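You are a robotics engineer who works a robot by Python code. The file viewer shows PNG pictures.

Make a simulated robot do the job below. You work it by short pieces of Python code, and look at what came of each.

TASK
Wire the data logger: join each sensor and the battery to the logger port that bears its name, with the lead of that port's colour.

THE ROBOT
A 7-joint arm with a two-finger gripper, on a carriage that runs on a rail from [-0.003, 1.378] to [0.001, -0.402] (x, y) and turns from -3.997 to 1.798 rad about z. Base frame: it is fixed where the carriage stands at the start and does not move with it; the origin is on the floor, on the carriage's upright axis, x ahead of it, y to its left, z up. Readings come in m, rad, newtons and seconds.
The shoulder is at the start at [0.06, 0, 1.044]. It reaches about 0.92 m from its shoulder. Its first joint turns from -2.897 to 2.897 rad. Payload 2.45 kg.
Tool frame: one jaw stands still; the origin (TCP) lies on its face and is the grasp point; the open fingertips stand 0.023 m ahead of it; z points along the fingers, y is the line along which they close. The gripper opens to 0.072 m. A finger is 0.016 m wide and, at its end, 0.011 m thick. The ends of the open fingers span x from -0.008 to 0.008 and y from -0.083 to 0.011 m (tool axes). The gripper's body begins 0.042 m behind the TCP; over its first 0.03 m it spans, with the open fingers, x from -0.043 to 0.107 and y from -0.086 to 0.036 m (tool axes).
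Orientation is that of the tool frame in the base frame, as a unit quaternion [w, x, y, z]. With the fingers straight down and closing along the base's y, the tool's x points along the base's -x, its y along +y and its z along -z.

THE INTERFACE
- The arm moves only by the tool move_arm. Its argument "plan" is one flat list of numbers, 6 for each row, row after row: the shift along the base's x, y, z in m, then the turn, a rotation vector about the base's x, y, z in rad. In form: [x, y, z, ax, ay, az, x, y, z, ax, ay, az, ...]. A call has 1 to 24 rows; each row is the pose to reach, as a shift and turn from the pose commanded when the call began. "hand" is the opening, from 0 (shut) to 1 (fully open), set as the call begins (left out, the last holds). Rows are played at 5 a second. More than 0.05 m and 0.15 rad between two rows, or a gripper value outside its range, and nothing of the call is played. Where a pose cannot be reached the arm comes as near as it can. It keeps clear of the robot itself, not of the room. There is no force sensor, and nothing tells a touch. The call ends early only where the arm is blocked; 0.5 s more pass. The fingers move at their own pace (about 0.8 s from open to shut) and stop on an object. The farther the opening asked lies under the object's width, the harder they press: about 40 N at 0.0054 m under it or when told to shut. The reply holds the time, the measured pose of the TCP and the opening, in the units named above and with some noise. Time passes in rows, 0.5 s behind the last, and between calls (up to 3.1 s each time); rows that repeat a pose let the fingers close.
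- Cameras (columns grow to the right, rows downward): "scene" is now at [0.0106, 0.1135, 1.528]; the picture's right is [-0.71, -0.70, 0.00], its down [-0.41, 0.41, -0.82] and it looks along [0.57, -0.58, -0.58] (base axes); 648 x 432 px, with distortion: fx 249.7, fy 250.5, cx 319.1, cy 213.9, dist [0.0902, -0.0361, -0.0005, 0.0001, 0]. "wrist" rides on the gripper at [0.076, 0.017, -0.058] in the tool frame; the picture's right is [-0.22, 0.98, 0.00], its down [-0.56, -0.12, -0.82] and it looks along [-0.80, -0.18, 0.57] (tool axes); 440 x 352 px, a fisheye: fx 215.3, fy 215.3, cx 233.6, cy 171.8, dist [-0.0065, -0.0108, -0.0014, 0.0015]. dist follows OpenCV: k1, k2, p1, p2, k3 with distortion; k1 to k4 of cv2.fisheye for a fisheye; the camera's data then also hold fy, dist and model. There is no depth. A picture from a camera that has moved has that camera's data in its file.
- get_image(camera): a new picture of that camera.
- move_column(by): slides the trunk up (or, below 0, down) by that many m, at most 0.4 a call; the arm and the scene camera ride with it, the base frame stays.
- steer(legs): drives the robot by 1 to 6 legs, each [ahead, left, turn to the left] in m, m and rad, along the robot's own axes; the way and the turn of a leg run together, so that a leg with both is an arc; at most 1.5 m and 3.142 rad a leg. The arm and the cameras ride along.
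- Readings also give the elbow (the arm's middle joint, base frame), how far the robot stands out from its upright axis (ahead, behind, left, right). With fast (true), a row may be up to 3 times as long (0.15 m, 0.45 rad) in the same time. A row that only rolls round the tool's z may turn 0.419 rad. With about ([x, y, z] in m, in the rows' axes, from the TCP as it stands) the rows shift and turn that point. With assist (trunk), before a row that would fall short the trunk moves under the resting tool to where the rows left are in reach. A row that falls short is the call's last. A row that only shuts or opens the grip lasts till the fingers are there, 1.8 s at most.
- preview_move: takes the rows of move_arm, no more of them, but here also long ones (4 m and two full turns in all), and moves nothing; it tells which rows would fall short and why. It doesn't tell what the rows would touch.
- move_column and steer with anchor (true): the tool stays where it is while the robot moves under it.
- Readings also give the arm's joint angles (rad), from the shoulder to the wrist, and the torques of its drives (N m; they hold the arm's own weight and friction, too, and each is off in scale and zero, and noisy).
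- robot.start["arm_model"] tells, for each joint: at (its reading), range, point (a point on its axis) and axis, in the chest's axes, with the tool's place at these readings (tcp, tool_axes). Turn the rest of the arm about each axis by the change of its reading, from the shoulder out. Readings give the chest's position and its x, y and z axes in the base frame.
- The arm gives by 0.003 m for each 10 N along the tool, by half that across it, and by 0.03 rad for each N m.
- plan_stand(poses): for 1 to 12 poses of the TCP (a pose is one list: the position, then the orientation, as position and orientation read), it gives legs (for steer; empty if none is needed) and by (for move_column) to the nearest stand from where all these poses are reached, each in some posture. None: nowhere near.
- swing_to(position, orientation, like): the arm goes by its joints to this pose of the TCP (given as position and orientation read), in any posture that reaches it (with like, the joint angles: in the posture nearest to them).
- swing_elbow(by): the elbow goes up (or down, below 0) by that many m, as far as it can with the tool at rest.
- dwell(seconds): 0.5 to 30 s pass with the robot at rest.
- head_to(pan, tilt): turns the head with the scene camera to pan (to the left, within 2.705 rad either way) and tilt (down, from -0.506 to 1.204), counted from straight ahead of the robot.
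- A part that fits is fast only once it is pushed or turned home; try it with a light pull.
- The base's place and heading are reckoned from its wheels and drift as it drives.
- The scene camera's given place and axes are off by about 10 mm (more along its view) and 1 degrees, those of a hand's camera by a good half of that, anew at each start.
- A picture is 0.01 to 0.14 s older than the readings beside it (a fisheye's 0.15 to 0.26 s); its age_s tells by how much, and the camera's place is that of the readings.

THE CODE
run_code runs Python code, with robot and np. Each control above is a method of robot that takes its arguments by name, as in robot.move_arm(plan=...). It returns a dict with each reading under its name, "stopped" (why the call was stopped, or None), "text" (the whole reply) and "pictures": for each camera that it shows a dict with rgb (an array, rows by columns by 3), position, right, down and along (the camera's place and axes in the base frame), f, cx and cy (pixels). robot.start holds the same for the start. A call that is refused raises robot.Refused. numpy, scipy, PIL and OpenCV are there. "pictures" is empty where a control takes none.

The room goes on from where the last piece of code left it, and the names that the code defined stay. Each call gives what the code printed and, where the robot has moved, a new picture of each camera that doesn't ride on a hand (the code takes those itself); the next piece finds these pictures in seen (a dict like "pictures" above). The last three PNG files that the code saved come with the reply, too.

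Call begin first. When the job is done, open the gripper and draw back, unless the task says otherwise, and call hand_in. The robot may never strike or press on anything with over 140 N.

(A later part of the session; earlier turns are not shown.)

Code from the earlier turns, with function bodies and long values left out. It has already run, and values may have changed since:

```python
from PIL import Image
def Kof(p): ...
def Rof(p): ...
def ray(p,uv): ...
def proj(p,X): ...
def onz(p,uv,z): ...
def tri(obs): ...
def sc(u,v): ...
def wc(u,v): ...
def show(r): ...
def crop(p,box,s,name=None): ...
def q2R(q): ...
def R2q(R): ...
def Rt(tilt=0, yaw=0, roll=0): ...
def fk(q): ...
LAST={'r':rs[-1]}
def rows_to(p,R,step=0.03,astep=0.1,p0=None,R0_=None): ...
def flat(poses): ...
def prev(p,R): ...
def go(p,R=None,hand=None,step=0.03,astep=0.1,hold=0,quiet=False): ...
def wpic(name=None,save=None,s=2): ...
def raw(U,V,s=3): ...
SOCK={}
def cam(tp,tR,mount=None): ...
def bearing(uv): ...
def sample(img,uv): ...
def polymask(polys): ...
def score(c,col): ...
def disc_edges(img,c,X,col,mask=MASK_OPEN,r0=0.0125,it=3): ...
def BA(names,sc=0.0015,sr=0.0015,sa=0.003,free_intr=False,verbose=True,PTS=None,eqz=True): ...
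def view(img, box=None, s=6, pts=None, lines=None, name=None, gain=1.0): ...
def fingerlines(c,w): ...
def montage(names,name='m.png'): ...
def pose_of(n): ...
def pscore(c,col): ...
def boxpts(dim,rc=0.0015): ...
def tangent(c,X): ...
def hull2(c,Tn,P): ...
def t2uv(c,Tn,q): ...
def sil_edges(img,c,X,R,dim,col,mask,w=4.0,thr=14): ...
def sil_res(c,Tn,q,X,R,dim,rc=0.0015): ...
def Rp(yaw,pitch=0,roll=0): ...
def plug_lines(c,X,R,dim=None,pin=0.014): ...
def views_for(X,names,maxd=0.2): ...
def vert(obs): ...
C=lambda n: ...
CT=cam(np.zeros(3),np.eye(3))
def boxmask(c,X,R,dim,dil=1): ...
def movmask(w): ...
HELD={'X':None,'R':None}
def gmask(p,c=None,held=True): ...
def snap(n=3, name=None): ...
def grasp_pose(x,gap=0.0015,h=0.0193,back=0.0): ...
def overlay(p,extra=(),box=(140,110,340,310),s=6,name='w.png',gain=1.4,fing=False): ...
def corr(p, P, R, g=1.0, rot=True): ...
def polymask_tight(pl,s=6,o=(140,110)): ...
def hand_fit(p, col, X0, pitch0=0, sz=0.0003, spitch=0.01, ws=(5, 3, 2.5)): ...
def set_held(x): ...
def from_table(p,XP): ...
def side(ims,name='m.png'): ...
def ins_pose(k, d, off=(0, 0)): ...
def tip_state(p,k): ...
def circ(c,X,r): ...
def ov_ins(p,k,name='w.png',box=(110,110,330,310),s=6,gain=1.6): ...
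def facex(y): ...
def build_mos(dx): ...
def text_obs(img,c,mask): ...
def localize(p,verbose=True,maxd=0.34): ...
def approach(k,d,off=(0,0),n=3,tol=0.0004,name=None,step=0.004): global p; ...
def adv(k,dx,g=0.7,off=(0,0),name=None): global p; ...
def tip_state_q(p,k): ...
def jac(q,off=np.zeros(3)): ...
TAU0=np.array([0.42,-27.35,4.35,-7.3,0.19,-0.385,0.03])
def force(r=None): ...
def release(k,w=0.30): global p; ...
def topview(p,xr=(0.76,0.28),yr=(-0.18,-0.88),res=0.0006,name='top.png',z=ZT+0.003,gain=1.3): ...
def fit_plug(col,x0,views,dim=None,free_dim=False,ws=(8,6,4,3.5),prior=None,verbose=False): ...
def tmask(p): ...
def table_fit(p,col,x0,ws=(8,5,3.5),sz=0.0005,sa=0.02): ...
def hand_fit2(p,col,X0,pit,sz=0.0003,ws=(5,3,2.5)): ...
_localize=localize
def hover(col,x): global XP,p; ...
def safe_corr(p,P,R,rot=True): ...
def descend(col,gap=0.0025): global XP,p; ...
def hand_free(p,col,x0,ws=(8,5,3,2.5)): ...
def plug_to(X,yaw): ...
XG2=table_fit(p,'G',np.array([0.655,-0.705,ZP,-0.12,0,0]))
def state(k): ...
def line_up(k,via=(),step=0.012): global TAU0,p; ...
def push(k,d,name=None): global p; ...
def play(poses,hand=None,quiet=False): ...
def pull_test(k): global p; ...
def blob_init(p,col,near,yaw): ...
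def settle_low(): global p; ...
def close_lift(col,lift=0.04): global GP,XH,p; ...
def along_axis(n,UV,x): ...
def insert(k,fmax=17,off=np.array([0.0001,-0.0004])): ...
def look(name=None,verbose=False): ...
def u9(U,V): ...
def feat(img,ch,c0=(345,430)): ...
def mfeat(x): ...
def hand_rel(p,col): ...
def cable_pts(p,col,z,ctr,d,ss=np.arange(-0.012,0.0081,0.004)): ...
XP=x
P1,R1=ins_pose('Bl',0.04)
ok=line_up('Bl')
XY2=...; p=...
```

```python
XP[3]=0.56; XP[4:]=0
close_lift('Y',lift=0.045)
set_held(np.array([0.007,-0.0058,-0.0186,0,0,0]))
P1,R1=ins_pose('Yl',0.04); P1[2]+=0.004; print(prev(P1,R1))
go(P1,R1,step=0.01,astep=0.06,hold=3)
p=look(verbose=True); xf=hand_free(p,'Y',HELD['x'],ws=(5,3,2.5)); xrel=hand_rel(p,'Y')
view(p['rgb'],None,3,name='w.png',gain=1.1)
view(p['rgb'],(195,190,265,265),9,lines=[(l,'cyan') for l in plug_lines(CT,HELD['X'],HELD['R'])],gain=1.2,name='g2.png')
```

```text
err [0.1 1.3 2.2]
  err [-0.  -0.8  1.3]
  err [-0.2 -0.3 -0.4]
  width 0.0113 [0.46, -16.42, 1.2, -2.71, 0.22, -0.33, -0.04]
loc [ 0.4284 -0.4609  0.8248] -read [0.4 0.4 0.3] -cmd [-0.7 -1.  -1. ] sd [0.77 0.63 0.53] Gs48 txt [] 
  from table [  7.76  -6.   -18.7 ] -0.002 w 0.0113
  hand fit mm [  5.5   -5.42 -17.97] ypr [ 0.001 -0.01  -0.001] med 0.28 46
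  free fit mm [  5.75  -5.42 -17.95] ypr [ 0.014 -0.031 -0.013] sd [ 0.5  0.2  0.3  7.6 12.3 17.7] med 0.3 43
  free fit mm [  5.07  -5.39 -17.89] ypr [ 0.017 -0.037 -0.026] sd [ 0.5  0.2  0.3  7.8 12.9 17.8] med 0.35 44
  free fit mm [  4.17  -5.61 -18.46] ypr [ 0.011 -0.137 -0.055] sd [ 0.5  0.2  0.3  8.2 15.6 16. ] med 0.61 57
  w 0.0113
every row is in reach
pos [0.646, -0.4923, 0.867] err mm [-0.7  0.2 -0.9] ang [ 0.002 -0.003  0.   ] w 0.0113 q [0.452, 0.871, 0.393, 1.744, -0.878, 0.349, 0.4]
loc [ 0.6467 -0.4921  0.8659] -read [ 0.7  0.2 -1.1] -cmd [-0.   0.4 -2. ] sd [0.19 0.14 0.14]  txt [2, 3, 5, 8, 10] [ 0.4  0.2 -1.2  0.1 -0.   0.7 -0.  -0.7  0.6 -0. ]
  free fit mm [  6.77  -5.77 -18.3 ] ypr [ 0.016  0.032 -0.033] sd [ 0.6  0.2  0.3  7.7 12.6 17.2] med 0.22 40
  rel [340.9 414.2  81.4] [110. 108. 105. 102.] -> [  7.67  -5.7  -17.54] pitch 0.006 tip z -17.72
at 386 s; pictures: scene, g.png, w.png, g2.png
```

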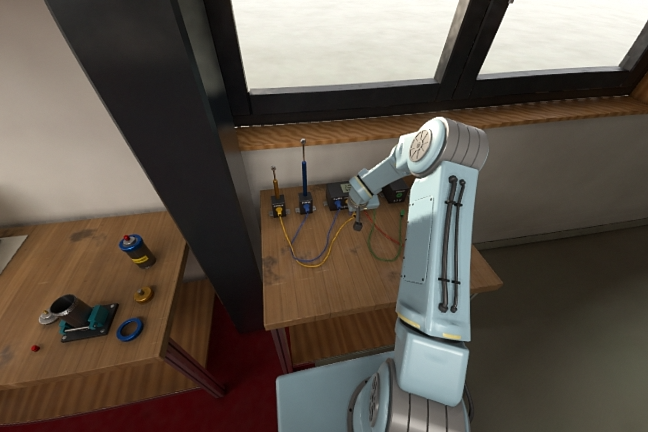

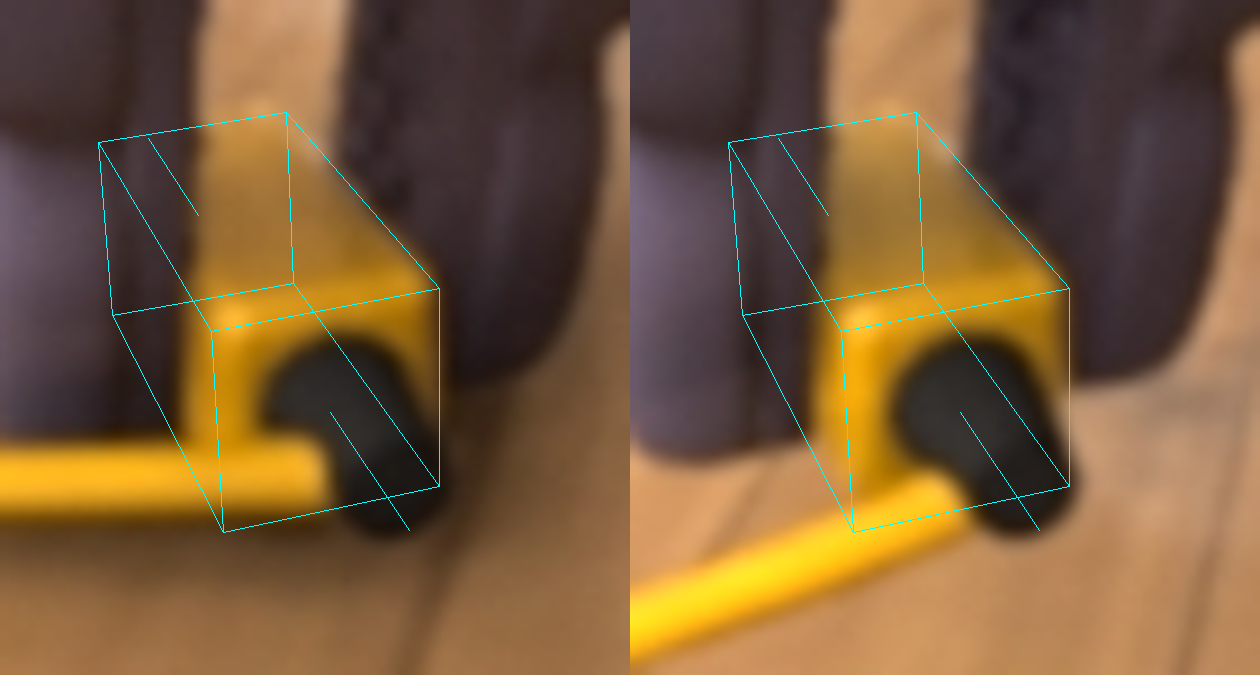

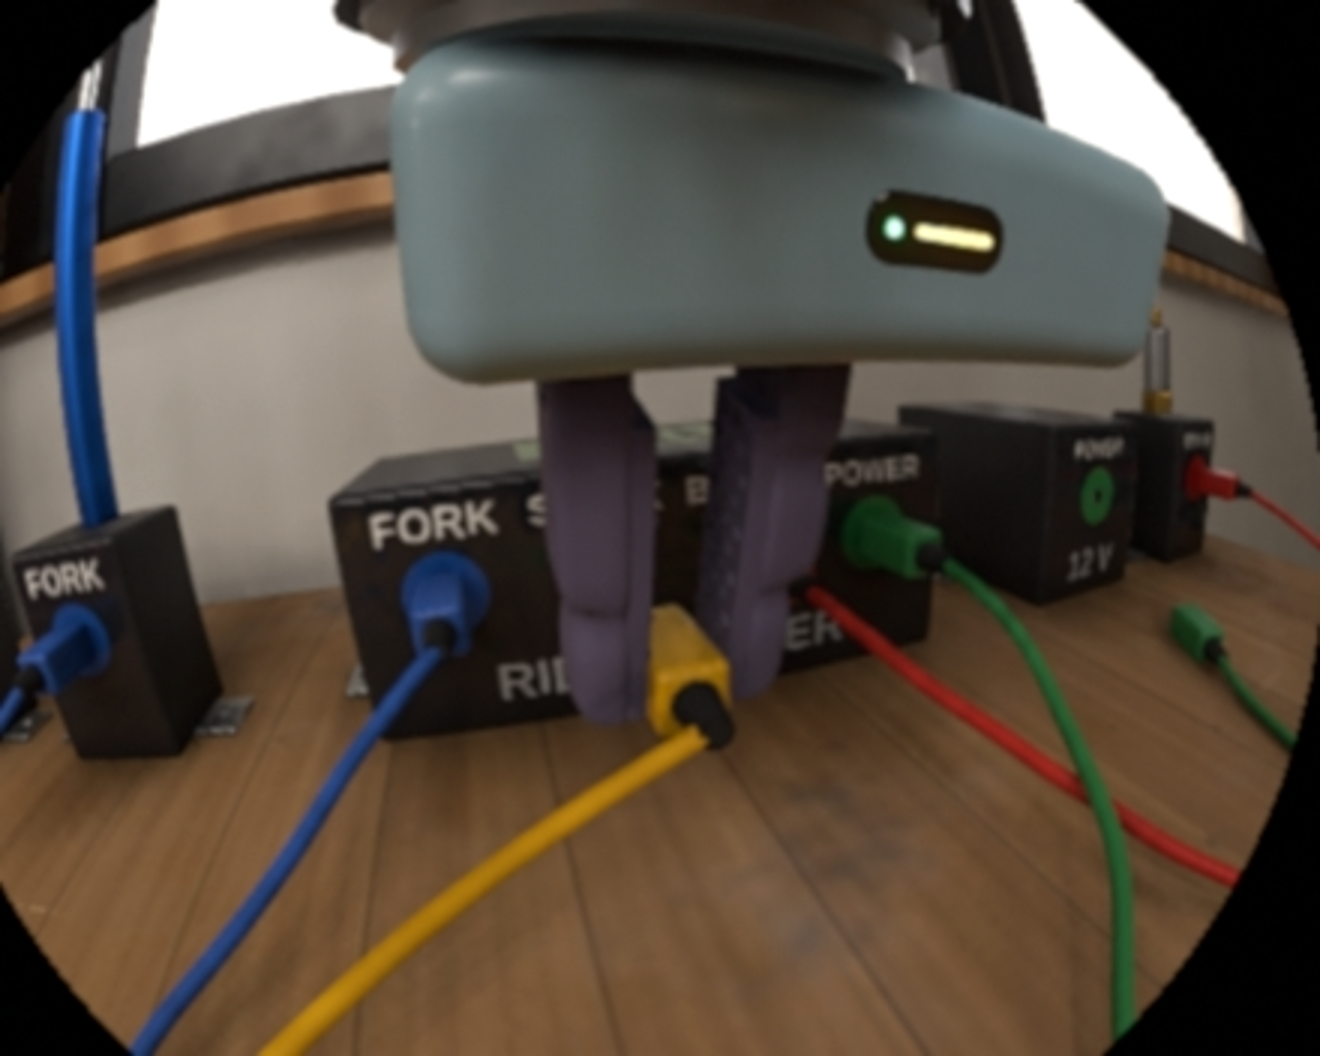

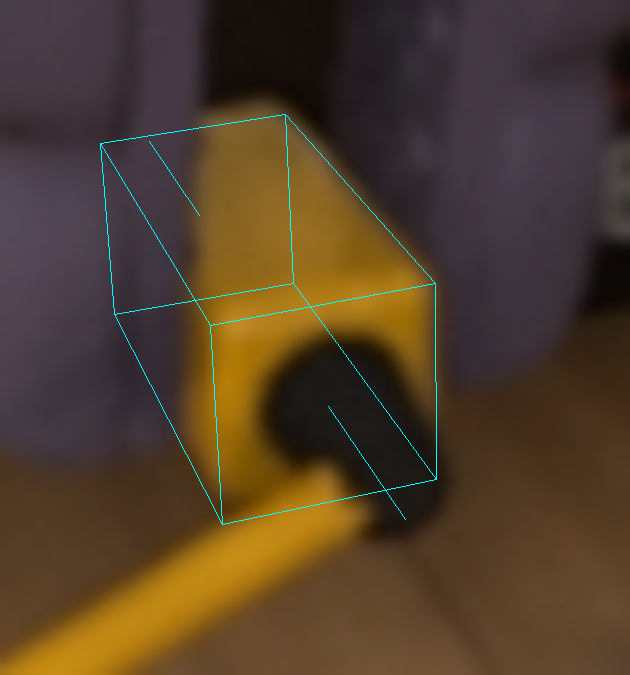

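```python
set_held(np.array([0.0076,-0.0057,-0.0176,0,0.005,0]))
def line_up(k,step=0.012):
    global p,TAU0
    f0=feat(p['rgb'],{'R':0,'Y':0,'G':1,'B':2}[HELD['col']])[0]
    P_,R_=ins_pose(k,0.018); go(P_,R_,step=step,hold=3,quiet=True)
    p=look(verbose=True); state(k); hand_rel(p,HELD['col'])
    f1=feat(p['rgb'],{'R':0,'Y':0,'G':1,'B':2}[HELD['col']])[0]
    if np.abs(f1-f0)[:2].max()>8: print('PLUG MOVED IN HAND'); ov_ins(p,k); return False
    P_,R_=ins_pose(k,0.007); go(*corr(p,P_,R_),step=0.004,hold=3,quiet=True); p=look(); state(k)
    P_,R_=ins_pose(k,0.002); T=[]
    for i in range(5):
        go(*corr(p,P_,R_,g=1 if i==0 else 0.6,rot=(i==0)),step=0.002,hold=2,quiet=True); p=look(); e=state(k); T.append(LAST['r']['joint torques'])
        if np.hypot(e[1],e[2])<0.0005 and i>0: break
    TAU0=np.mean(T,0); _localize(p); ov_ins(p,k); return True
ok=line_up('Yl')
if ok: print(insert('Yl',off=np.array([0,0.])))
```

```text
loc [ 0.6688 -0.4922  0.8617] -read [1.2 0.4 0.3] -cmd [ 0.8  0.4 -1.2] sd [0.09 0.1  0.1 ]  txt [1, 2, 3, 5, 8, 10] [ 0.2  0.6  0.1 -0.3 -0.9 -0.   0.   0.3 -0.1 -0.7  0.6  0.2]
tip [-17.23   0.45  -1.25] lag [-0.8 -0.4  1.2] ypr [-0.001  0.002  0.003] w 0.0113
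  rel [340.2 413.3  80.9] [113. 110. 106. 102.] -> [  7.79  -5.7  -17.63] pitch 0.012 tip z -17.98
tip [-8.3  -0.16 -0.78] lag [ 0.6 -0.3  2.1] ypr [-0.    -0.005  0.   ] w 0.0113
tip [-1.99  0.3   0.29] lag [ 0.5 -0.6  1.6] ypr [ 0.002  0.007 -0.006] w 0.0113
tip [-2.4  -0.39  0.  ] lag [ 0.8 -0.1  1.6] ypr [ 0.001  0.007 -0.006] w 0.0113
loc [ 0.6837 -0.4929  0.8631] -read [ 0.3  0.2 -0.2] -cmd [-0.8  0.1 -1.6] sd [0.08 0.09 0.08]  txt [1, 2, 3, 4, 5, 8, 9, 10] [ 0.3  0.4 -0.  -0.  -0.8  0.4 -1.  -0.6  0.7  0.5 -0.3 -0.6  0.5 -0.1  0.3  0.3]
tip [-0.36  0.27  0.3 ] lag [ 0.6 -0.6  1.4] F [ 0.3  0.  -0.6] ypr [ 0.001  0.005 -0.006] w 0.0113
tip [ 1.17 -0.47  0.26] lag [0.8 0.  1.1] F [ 0.5 -1.4  0.7] ypr [ 0.001  0.008 -0.006] w 0.0113
tip [ 2.78  0.06 -0.1 ] lag [ 1.  -0.5  1.5] F [ 1.8 -0.7  0.1] ypr [ 0.002  0.008 -0.005] w 0.0113
tip [ 3.85  0.09 -0.07] lag [ 1.7 -0.5  1.4] F [ 2.8 -1.1  0.3] ypr [ 0.003  0.01  -0.005] w 0.0113
tip [ 5.32  0.1  -0.07] lag [ 2.  -0.5  1.4] F [ 2.7 -0.6  0.1] ypr [ 0.003  0.009 -0.005] w 0.0113
tip [ 6.84  0.12 -0.05] lag [ 2.3 -0.5  1.3] F [ 3.5 -1.4  2.1] ypr [ 0.004  0.011 -0.005] w 0.0113
tip [ 8.01  0.11 -0.03] lag [ 2.9 -0.4  1.3] F [ 5.9 -1.5  0.1] ypr [ 0.004  0.011 -0.005] w 0.0113
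tip [ 8.27  0.13 -0.04] lag [ 4.4 -0.4  1.3] F [ 7.2 -1.8 -0.1] ypr [ 0.005  0.013 -0.004] w 0.0113
tip [ 9.29  0.07 -0.12] lag [ 5.1 -0.5  1.2] F [ 9.3 -1.8 -0.8] ypr [ 0.001  0.015 -0.005] w 0.0113
tip [12.62  0.1  -0.05] lag [ 3.7 -0.5  1.2] F [ 8.1 -3.   0.2] ypr [ 0.003  0.013 -0.004] w 0.0113
tip [13.73  0.11 -0.08] lag [ 3.8 -0.6  1.3] F [ 8.2 -2.4  0. ] ypr [ 0.001  0.013 -0.005] w 0.0113
tip [13.57  0.14 -0.02] lag [ 5.2 -0.5  1. ] F [12.  -2.6  1.4] ypr [ 0.003  0.019 -0.003] w 0.0113
tip [13.79  0.09 -0.08] lag [ 6.3 -0.7  1.1] F [15.3 -1.5 -0.8] ypr [-0.003  0.019 -0.005] w 0.0113
tip [13.7   0.11 -0.1 ] lag [ 7.6 -0.6  1. ] F [17.3 -1.5  0.6] ypr [-0.002  0.023 -0.005] w 0.0113
True
at 403 s; pictures: scene, w.png
```

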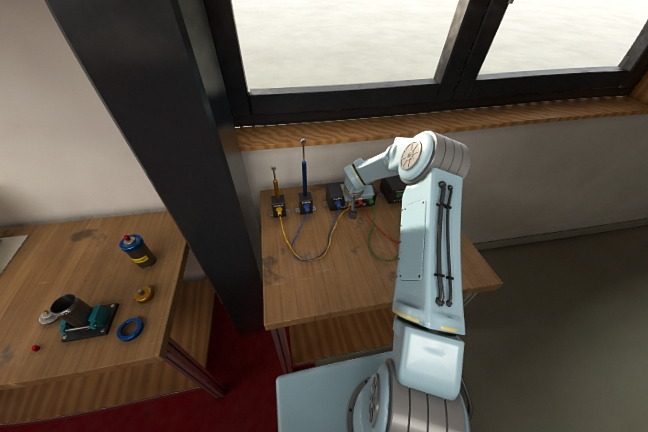

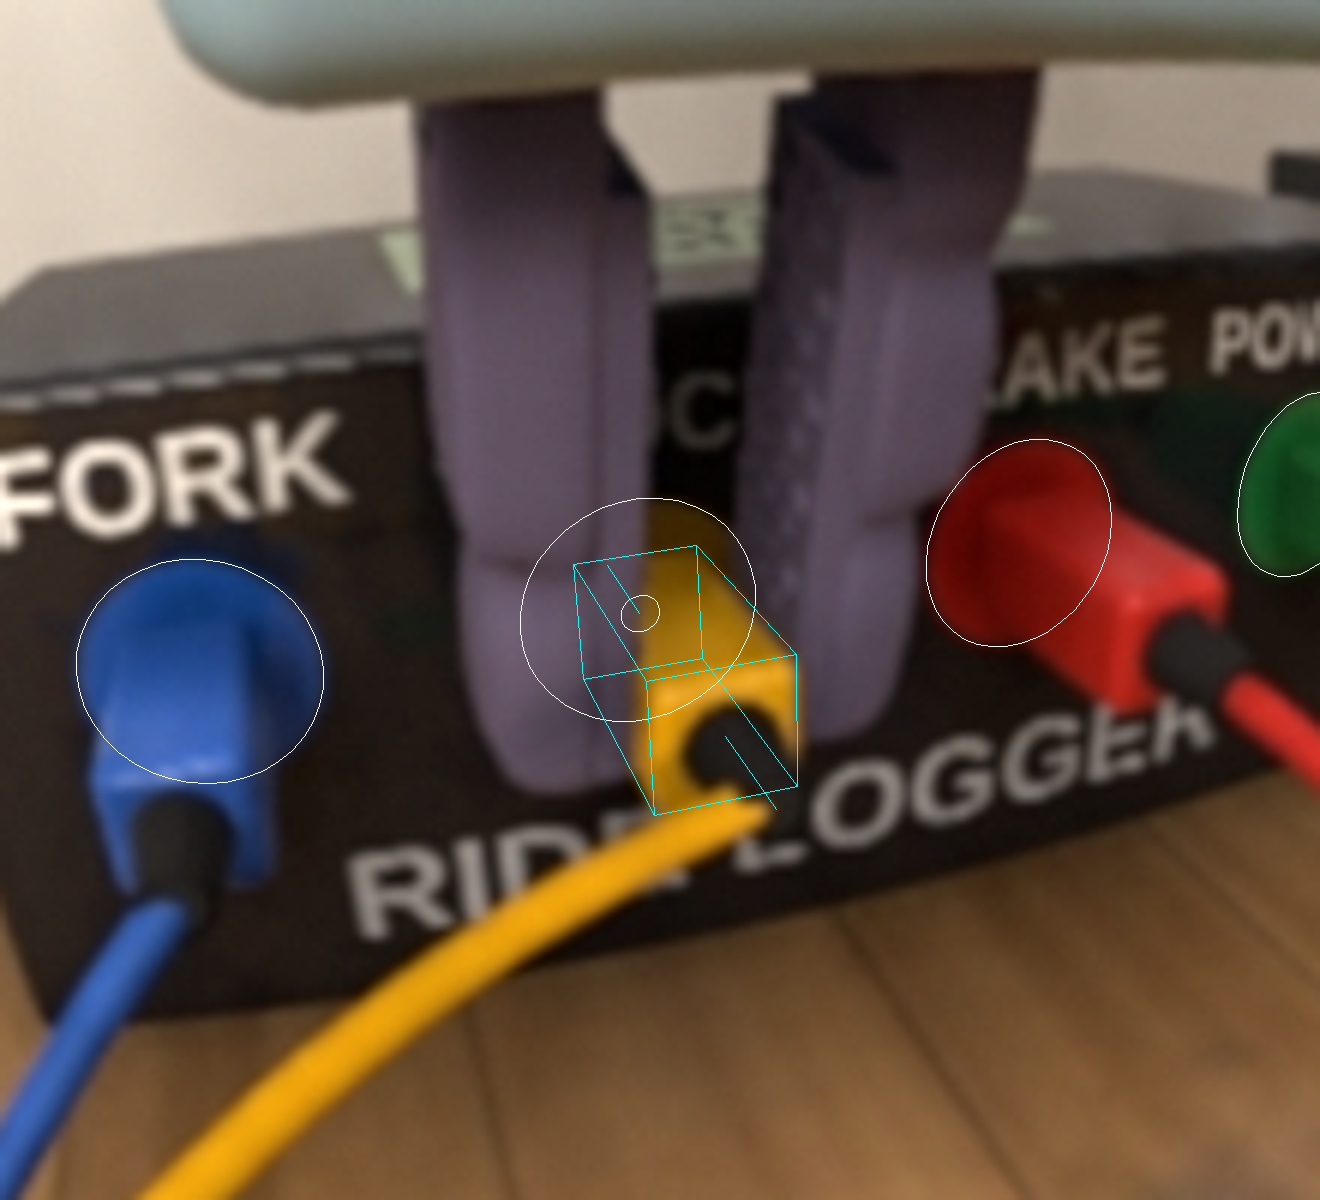

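```python
if pull_test('Yl'):
    release('Yl',w=0.27)
    go([0.66,-0.52,0.92],Rt(18,0),step=0.015,quiet=True)
    go([0.635,-0.69,0.91],Rt(18,-15),step=0.025,hold=3,hand=0.35)
    ZP=0.8072
    p=look(verbose=True); XG2=table_fit(p,'G',blob_init(p,'G',XG2,-0.4))
    hover('G',XG2)
```

```text
tip [13.61  0.16  0.  ] lag [ 2.3 -0.5  1.2] F [ 5.4 -2.6  0.7] ypr [ 0.004  0.013 -0.004] w 0.0113
tip [13.71  0.16 -0.  ] lag [ 1.  -0.6  1.3] F [ 3.3 -0.9  1. ] ypr [ 0.001  0.011 -0.005] w 0.0113
tip [13.56  0.19  0.05] lag [ 0.1 -0.5  1.4] F [-0.2 -2.4  1.3] ypr [ 0.005  0.007 -0.005] w 0.0113
tip [13.56  0.18  0.05] lag [-1.1 -0.5  1.4] F [-3.5 -2.1  1.2] ypr [ 0.005  0.005 -0.005] w 0.0113
held the pull: True
tip [13.65  0.16 -0.01] lag [ 2.2 -0.5  1.2] F [ 3.7 -3.3  2.4] ypr [ 0.004  0.013 -0.003] w 0.0113
pos [0.6341, -0.6878, 0.9099] err mm [-0.9  2.2 -0.1] ang [0.002 0.006 0.   ] w 0.0248 q [0.794, 0.915, 0.508, 1.489, -0.785, 0.665, 0.051]
loc [ 0.6357 -0.6878  0.9101] -read [1.6 0.  0.2] -cmd [0.7 2.2 0.1] sd [0.24 0.21 0.2 ]  txt [4, 5, 6] [-0.5  0.1  1.1  0.5 -0.5 -0.8]
  plug [ 0.6576 -0.706   0.8073 -0.5628  0.0041  0.0039] sd [ 0.5  0.3  0.5  9.2 19.8 17.6] med 0.13 60
loc [ 0.6517 -0.691   0.8612] -read [-0.   0.8  0. ] -cmd [ 1.   1.5 -1. ] sd [0.17 0.16 0.13] Gs40 txt [5, 6, 11] [ 0.3 -0.4 -0.2 -0.4 -1.5  0.6]
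  plug [ 0.6575 -0.7066  0.8073 -0.5528 -0.0186 -0.0092] sd [ 0.3  0.4  0.4  7.4 13.2 13.2] med 0.16 71
at 416 s; pictures: scene, w.png
```

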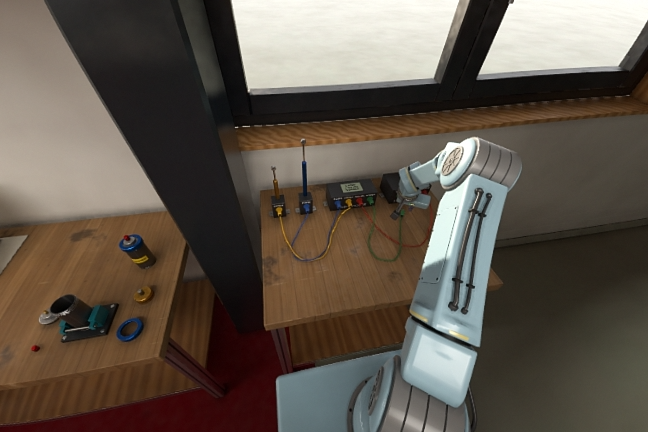

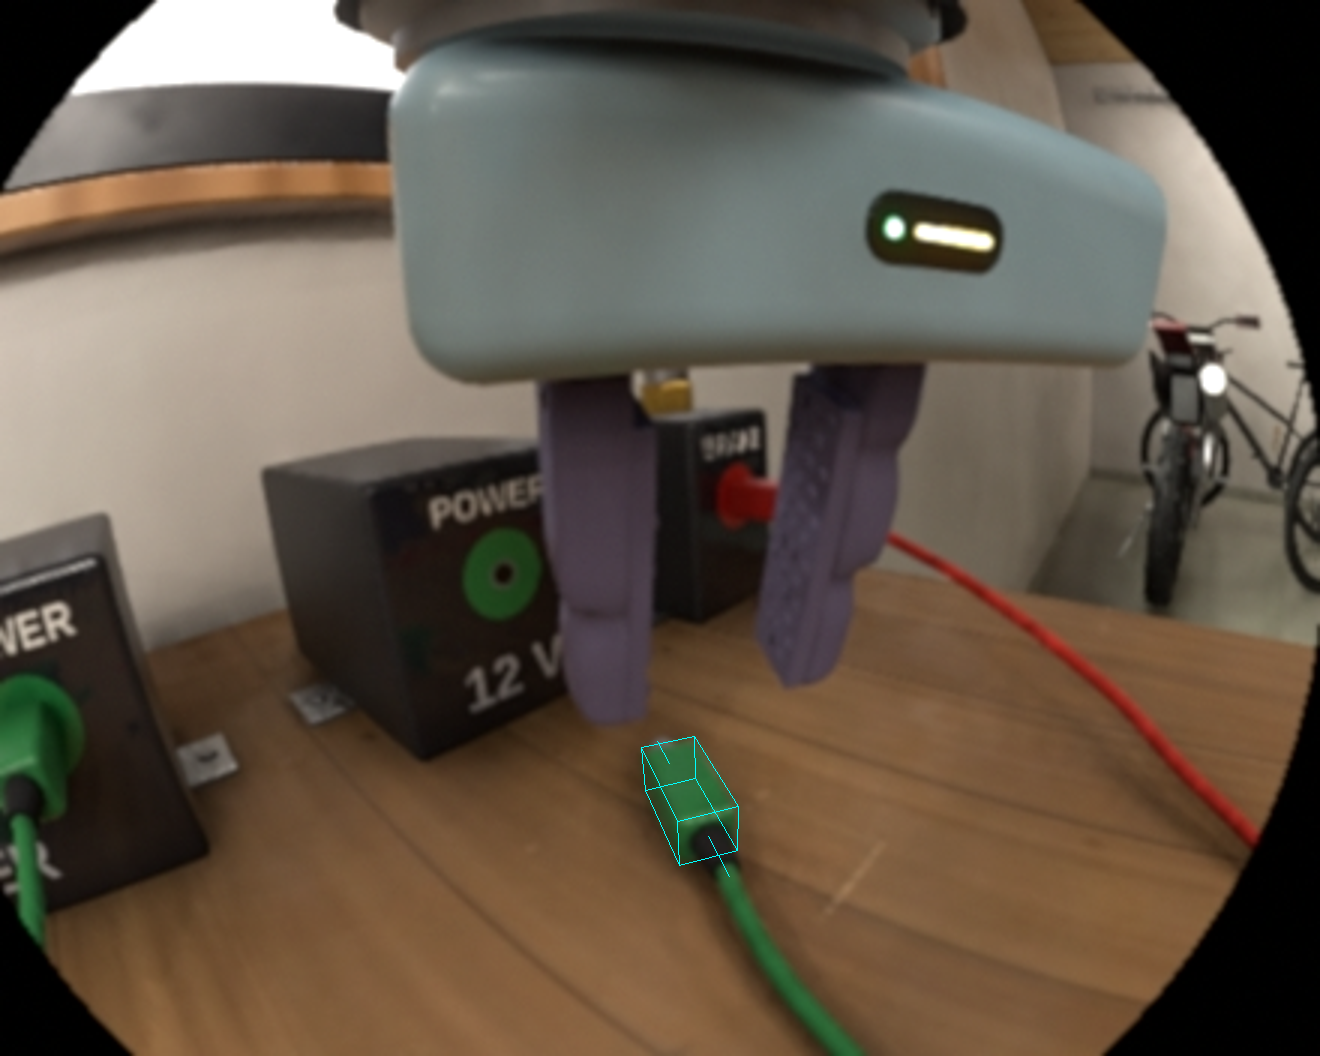

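```python
descend('G'); close_lift('G',lift=0.038); hand_rel(p,'G')
```

```text
loc [ 0.6554 -0.6965  0.8448] -read [0.5 0.2 0.6] -cmd [ 0.2  0.4 -0.7] sd [0.16 0.15 0.13] Gs45 txt [5, 6, 11] [ 0.3  0.6 -0.8 -0.9 -1.  -0. ]
  plug [ 0.6572 -0.706   0.8075 -0.5575 -0.0229 -0.0101] sd [ 0.4  0.4  0.4  7.  12.6 13.4] med 0.18 71
loc [ 0.6567 -0.6949  0.8295] -read [ 1.  -0.6 -0.4] -cmd [ 1.   0.4 -1.7] sd [0.18 0.15 0.13] Gs33 txt [5, 6, 11] [ 0.5  0.7 -0.2 -0.9 -1.4  0.4]
  plug [ 0.6572 -0.7058  0.8078 -0.5503 -0.0108 -0.0022] sd [ 0.4  0.4  0.3  9.4 10.3 14.7] med 0.19 57
  err [ 0.8 -0.  -1. ]
  err [-0.9  0.5  0.7]
  err [-0.4  0.4  0.5]
  width 0.0116 [0.23, -24.38, 2.84, -7.08, 0.06, -0.27, -0.05]
loc [ 0.6548 -0.6953  0.8271] -read [1.3 0.4 0.9] -cmd [-0.4  1.3 -1. ] sd [0.21 0.17 0.13] Gs40 txt [5, 6, 11] [ 0.5  0.5 -0.7 -0.9 -1.3 -0. ]
  from table [  7.76  -6.   -19.85] -0.003 w 0.0116
  hand fit mm [  7.44  -5.91 -19.03] ypr [-0.001 -0.013 -0.002] med 0.24 50
  free fit mm [  7.27  -5.89 -18.92] ypr [-0.005 -0.015 -0.02 ] sd [ 0.5  0.2  0.3  7.1 12.2 15. ] med 0.22 48
  free fit mm [  7.47  -5.92 -19.05] ypr [-0.003 -0.029 -0.015] sd [ 0.5  0.2  0.3  7.  12.3 15.5] med 0.16 47
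  free fit mm [  7.78  -6.01 -19.01] ypr [-0.001 -0.036 -0.018] sd [ 0.5  0.2  0.3  7.2 12.6 15.6] med 0.19 46
  w 0.0116
  rel [333.8 426.3  80.2] [123. 123. 123. 122.] -> [  9.47  -5.85 -19.38] pitch 0.012 tip z -19.71
at 427 s; pictures: scene, d.png, g.png
```

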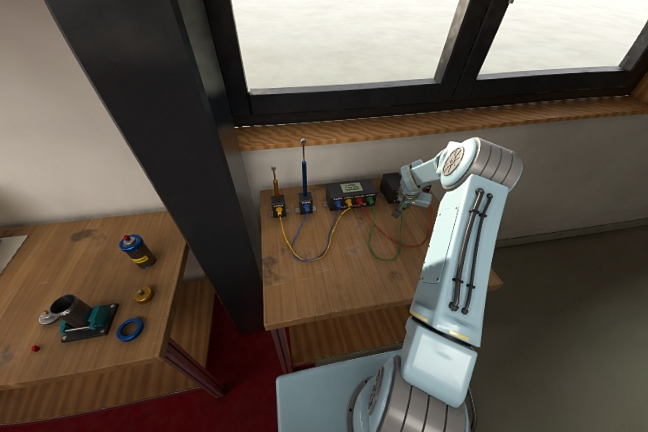

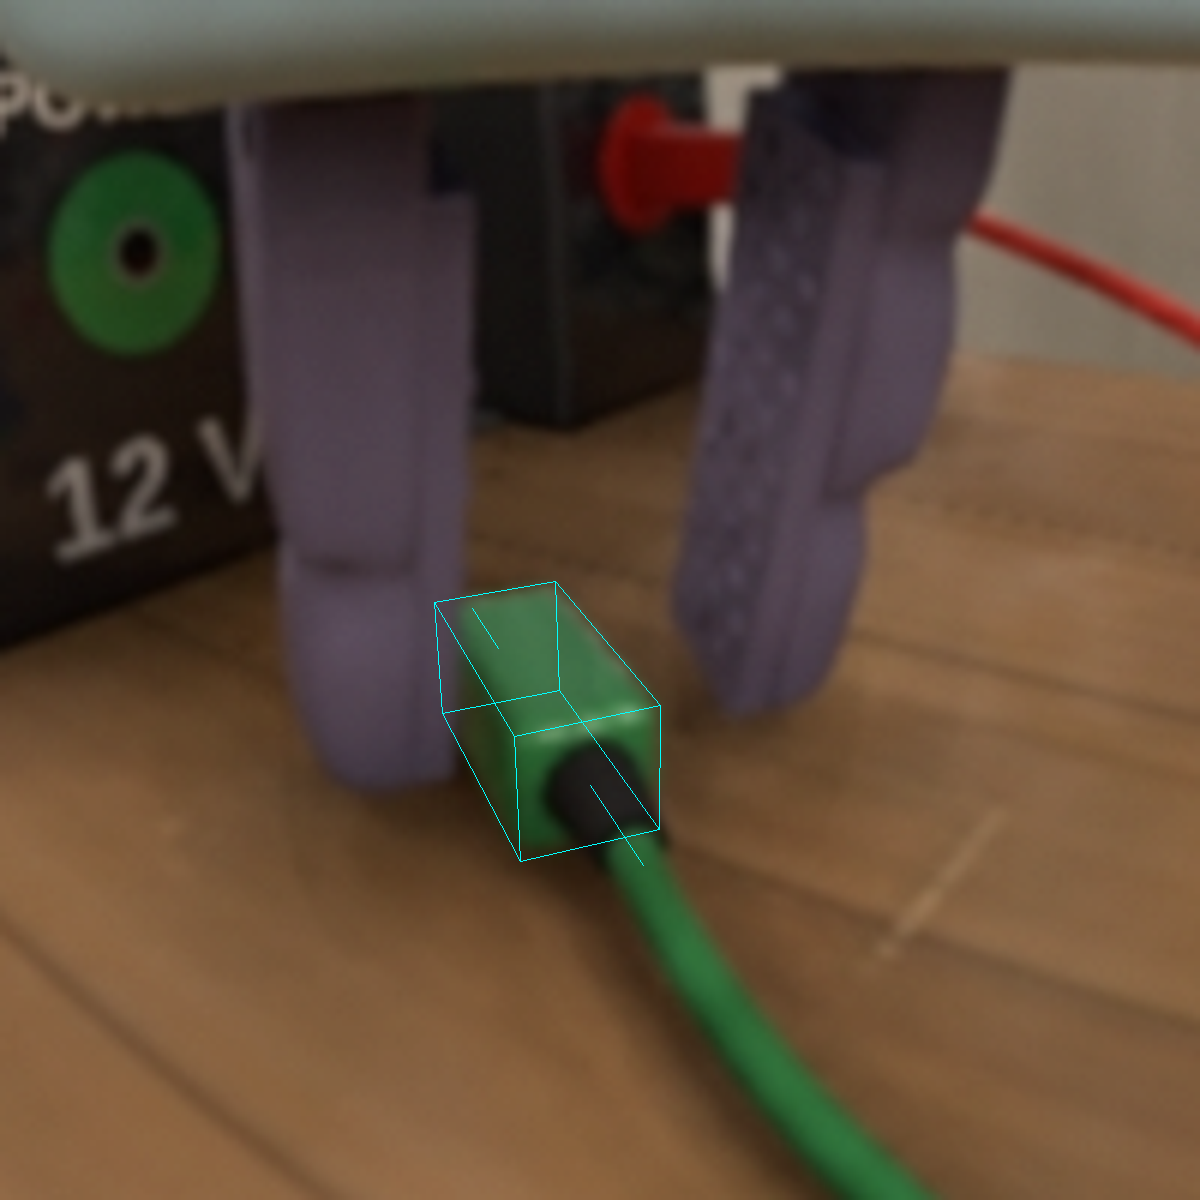

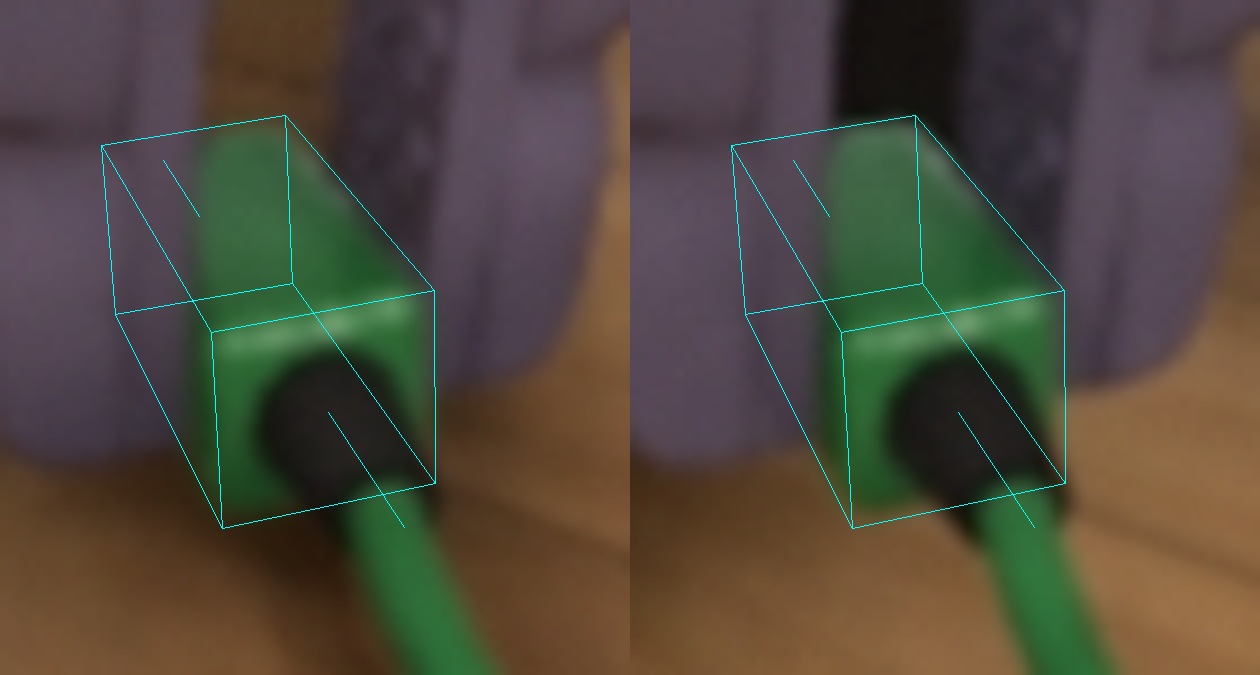

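```python
set_held(np.array([0.0082,-0.00585,-0.0192,0,0.0,0]))
P1,R1=ins_pose('Gs',0.03); go(P1,R1,step=0.01,astep=0.06,hold=3); p=look()
ok=line_up('Gs')
if ok: print(insert('Gs',off=np.array([0,0.])))
```

```text
pos [0.6584, -0.7034, 0.8659] err mm [-1.   0.9  0.8] ang [ 0.003 -0.001  0.003] w 0.0116 q [0.862, 1.082, 0.627, 1.358, -0.836, 0.674, -0.265]
loc [ 0.6691 -0.7037  0.8658] -read [ 0.7  2.  -0.3] -cmd [-2.3  0.6  0.7] sd [0.08 0.12 0.1 ]  txt [4, 5, 6, 7, 10, 11] [ 0.   0.1  1.4  0.5 -0.9 -1.1  0.6  0.4 -0.4  1.  -0.8 -0.8]
tip [-20.36   0.56   0.6 ] lag [ 2.3 -0.6 -0.7] ypr [-0.002  0.002  0.001] w 0.0116
  rel [333.  427.3  79.9] [126. 125. 124. 123.] -> [  9.63  -5.85 -19.54] pitch 0.014 tip z -19.92
tip [-6.11 -1.09 -0.6 ] lag [ 1.4  0.5 -0.1] ypr [-0.002  0.002  0.001] w 0.0116
tip [-1.28  1.23 -1.52] lag [ 0.6 -0.7  1.4] ypr [-0.     0.     0.001] w 0.0116
tip [-1.79  0.04 -0.43] lag [ 0.7 -0.3  1.1] ypr [-0.002  0.003  0.   ] w 0.0116
loc [ 0.6877 -0.7042  0.8648] -read [0.4 0.7 0.4] -cmd [-0.7  0.3 -1.1] sd [0.08 0.11 0.08]  txt [4, 5, 6, 7, 10, 11] [-0.1 -0.1  1.2  0.4 -1.4 -0.6  1.   0.5 -0.2  0.8 -0.6 -1.1]
tip [0.23 0.85 0.15] lag [ 0.4 -1.2  0.8] F [ 0.3 -0.1 -0. ] ypr [-0.002  0.003  0.001] w 0.0116
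tip [ 1.45  0.28 -0.11] lag [ 1.  -1.1  0.9] F [ 2.1 -0.4 -0.1] ypr [-0.002  0.004  0.001] w 0.0116
tip [ 2.92  0.23 -0.14] lag [ 1.5 -0.8  1.1] F [ 3.5 -0.6  0.5] ypr [ 0.006 -0.002  0.   ] w 0.0116
tip [ 3.43  0.3  -0.09] lag [ 2.7 -1.   1. ] F [5.7 0.4 0.5] ypr [ 0.004  0.001 -0.   ] w 0.0116
tip [ 4.58  0.19 -0.11] lag [ 3.3 -0.8  0.9] F [ 7.1 -0.2  0.9] ypr [0.005 0.003 0.001] w 0.0116
tip [ 4.96  0.19 -0.12] lag [ 4.7 -0.8  0.9] F [ 8.4 -0.5  0.5] ypr [0.005 0.005 0.001] w 0.0116
tip [ 5.51  0.19 -0.1 ] lag [ 6.  -0.8  0.9] F [ 9.7 -1.1  0.7] ypr [0.005 0.005 0.001] w 0.0116
tip [ 8.68  0.18 -0.11] lag [ 4.6 -0.8  0.9] F [ 8.5 -1.8 -0.4] ypr [0.006 0.004 0.001] w 0.0116
tip [ 9.82  0.19 -0.13] lag [ 4.8 -0.8  1. ] F [ 8.8 -1.1 -1.2] ypr [0.005 0.003 0.001] w 0.0116
tip [10.15  0.17 -0.14] lag [ 5.7 -0.8  0.9] F [13.7 -1.9 -1.8] ypr [0.004 0.006 0.002] w 0.0116
tip [10.13  0.22 -0.15] lag [ 6.9 -1.   0.8] F [17.5 -1.  -2.1] ypr [0.001 0.01  0.001] w 0.0116
True
at 443 s; pictures: scene, w.png
```

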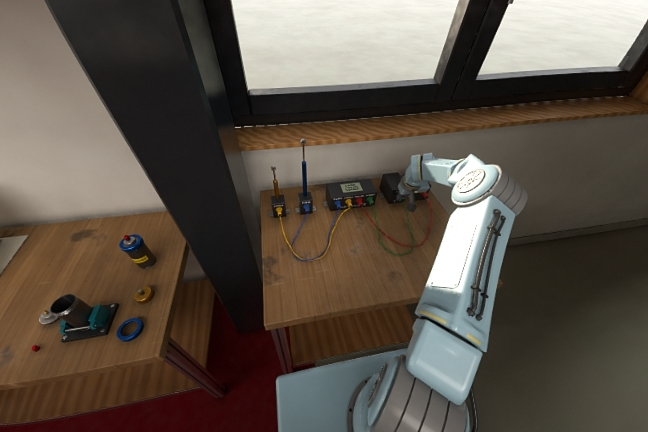

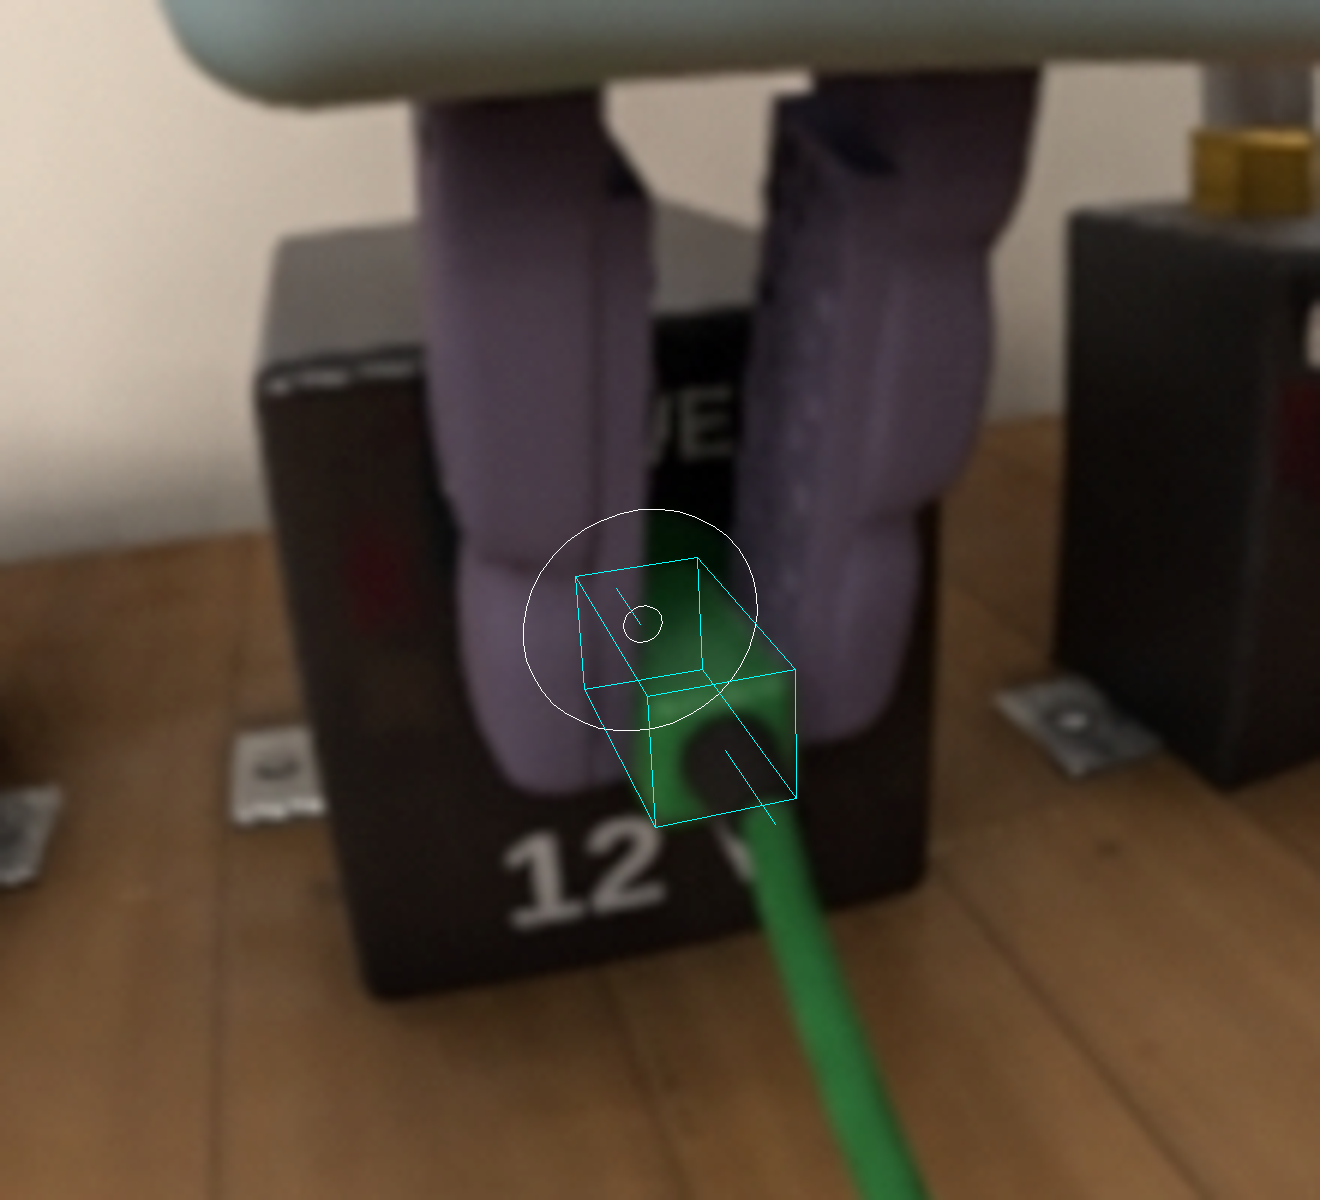

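```python
if pull_test('Gs'):
    release('Gs')
    go([0.66,-0.70,0.93],Rt(10,0),step=0.015,quiet=True)
    out=[]
    for n,P_,R_ in [('f1',[0.665,-0.735,0.915],Rt(0,0)),('f2',[0.665,-0.60,0.915],Rt(0,0)),('f3',[0.665,-0.49,0.915],Rt(0,0)),('f4',[0.665,-0.35,0.915],Rt(0,0))]:
        t=prev(P_,R_)
        if 'every row' not in t: print(n,t); continue
        go(P_,R_,step=0.025,hold=3,hand=1.0,quiet=True); p=look(name=n,verbose=True)
        L=[(l,'white') for k in SOCK if np.linalg.norm(SOCK[k]-p['tp'])<0.2 for l in plug_lines(p['c'],SOCK[k]-[0.0135,0,0],np.eye(3),pin=0.0001)]
        out.append(view(p['rgb'],(0,110,440,290),3,lines=L,gain=1.4))
    im=Image.new('RGB',(1320,540*2)); im2=im.copy()
    for i,o in enumerate(out): (im if i<2 else im2).paste(o,(0,540*(i%2)))
    im.save('m1.png'); im2.save('m2.png')
```

```text
tip [10.16  0.17 -0.11] lag [ 2.1 -1.   1. ] F [ 3.9  0.4 -1.9] ypr [ 0.001  0.002 -0.002] w 0.0116
tip [10.14  0.17 -0.11] lag [ 1. -1.  1.] F [ 3.6  0.4 -1.6] ypr [ 0.001  0.001 -0.002] w 0.0116
tip [10.13  0.16 -0.09] lag [-0.2 -0.9  1.1] F [-3.2  1.   2.8] ypr [ 0.002 -0.    -0.002] w 0.0116
held the pull: True
tip [10.11  0.19 -0.11] lag [ 3.2 -1.   0.8] F [ 8.  -0.4  1. ] ypr [-0.001  0.008  0.   ] w 0.0116
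loc [ 0.6643 -0.735   0.9133] -read [-0.4  0.  -0. ] -cmd [-0.7  0.  -1.7] sd [0.14 0.17 0.15]  txt [5, 6, 7, 11] [ 0.8  0.8 -0.6 -0.9  1.   0.1 -1.2  0.3]
loc [ 0.6637 -0.6005  0.9138] -read [0.4 1.4 0.6] -cmd [-1.3 -0.5 -1.2] sd [0.11 0.13 0.12]  txt [2, 3, 4, 5, 6, 9, 10] [ 0.6  0.2 -0.2  0.2 -0.4  0.4 -0.  -1.   0.   0.1 -0.6 -0.4  0.6  0.4]
loc [ 0.6638 -0.49    0.9131] -read [-0.  -0.5  0.5] -cmd [-1.2 -0.  -1.9] sd [0.19 0.15 0.16]  txt [2, 3, 4, 5, 8, 9] [ 0.4  0.2 -1.1 -0.4 -0.3 -0.6  1.   1.   0.2  0.3 -0.2 -0.6]
loc [ 0.6644 -0.3485  0.9125] -read [-0.1 -0.7  0.2] -cmd [-0.6  1.5 -2.5] sd [0.27 0.16 0.24]  txt [0, 1] [-0.1 -0.3  0.2  0.3]
at 458 s; pictures: scene, m1.png, m2.png
```

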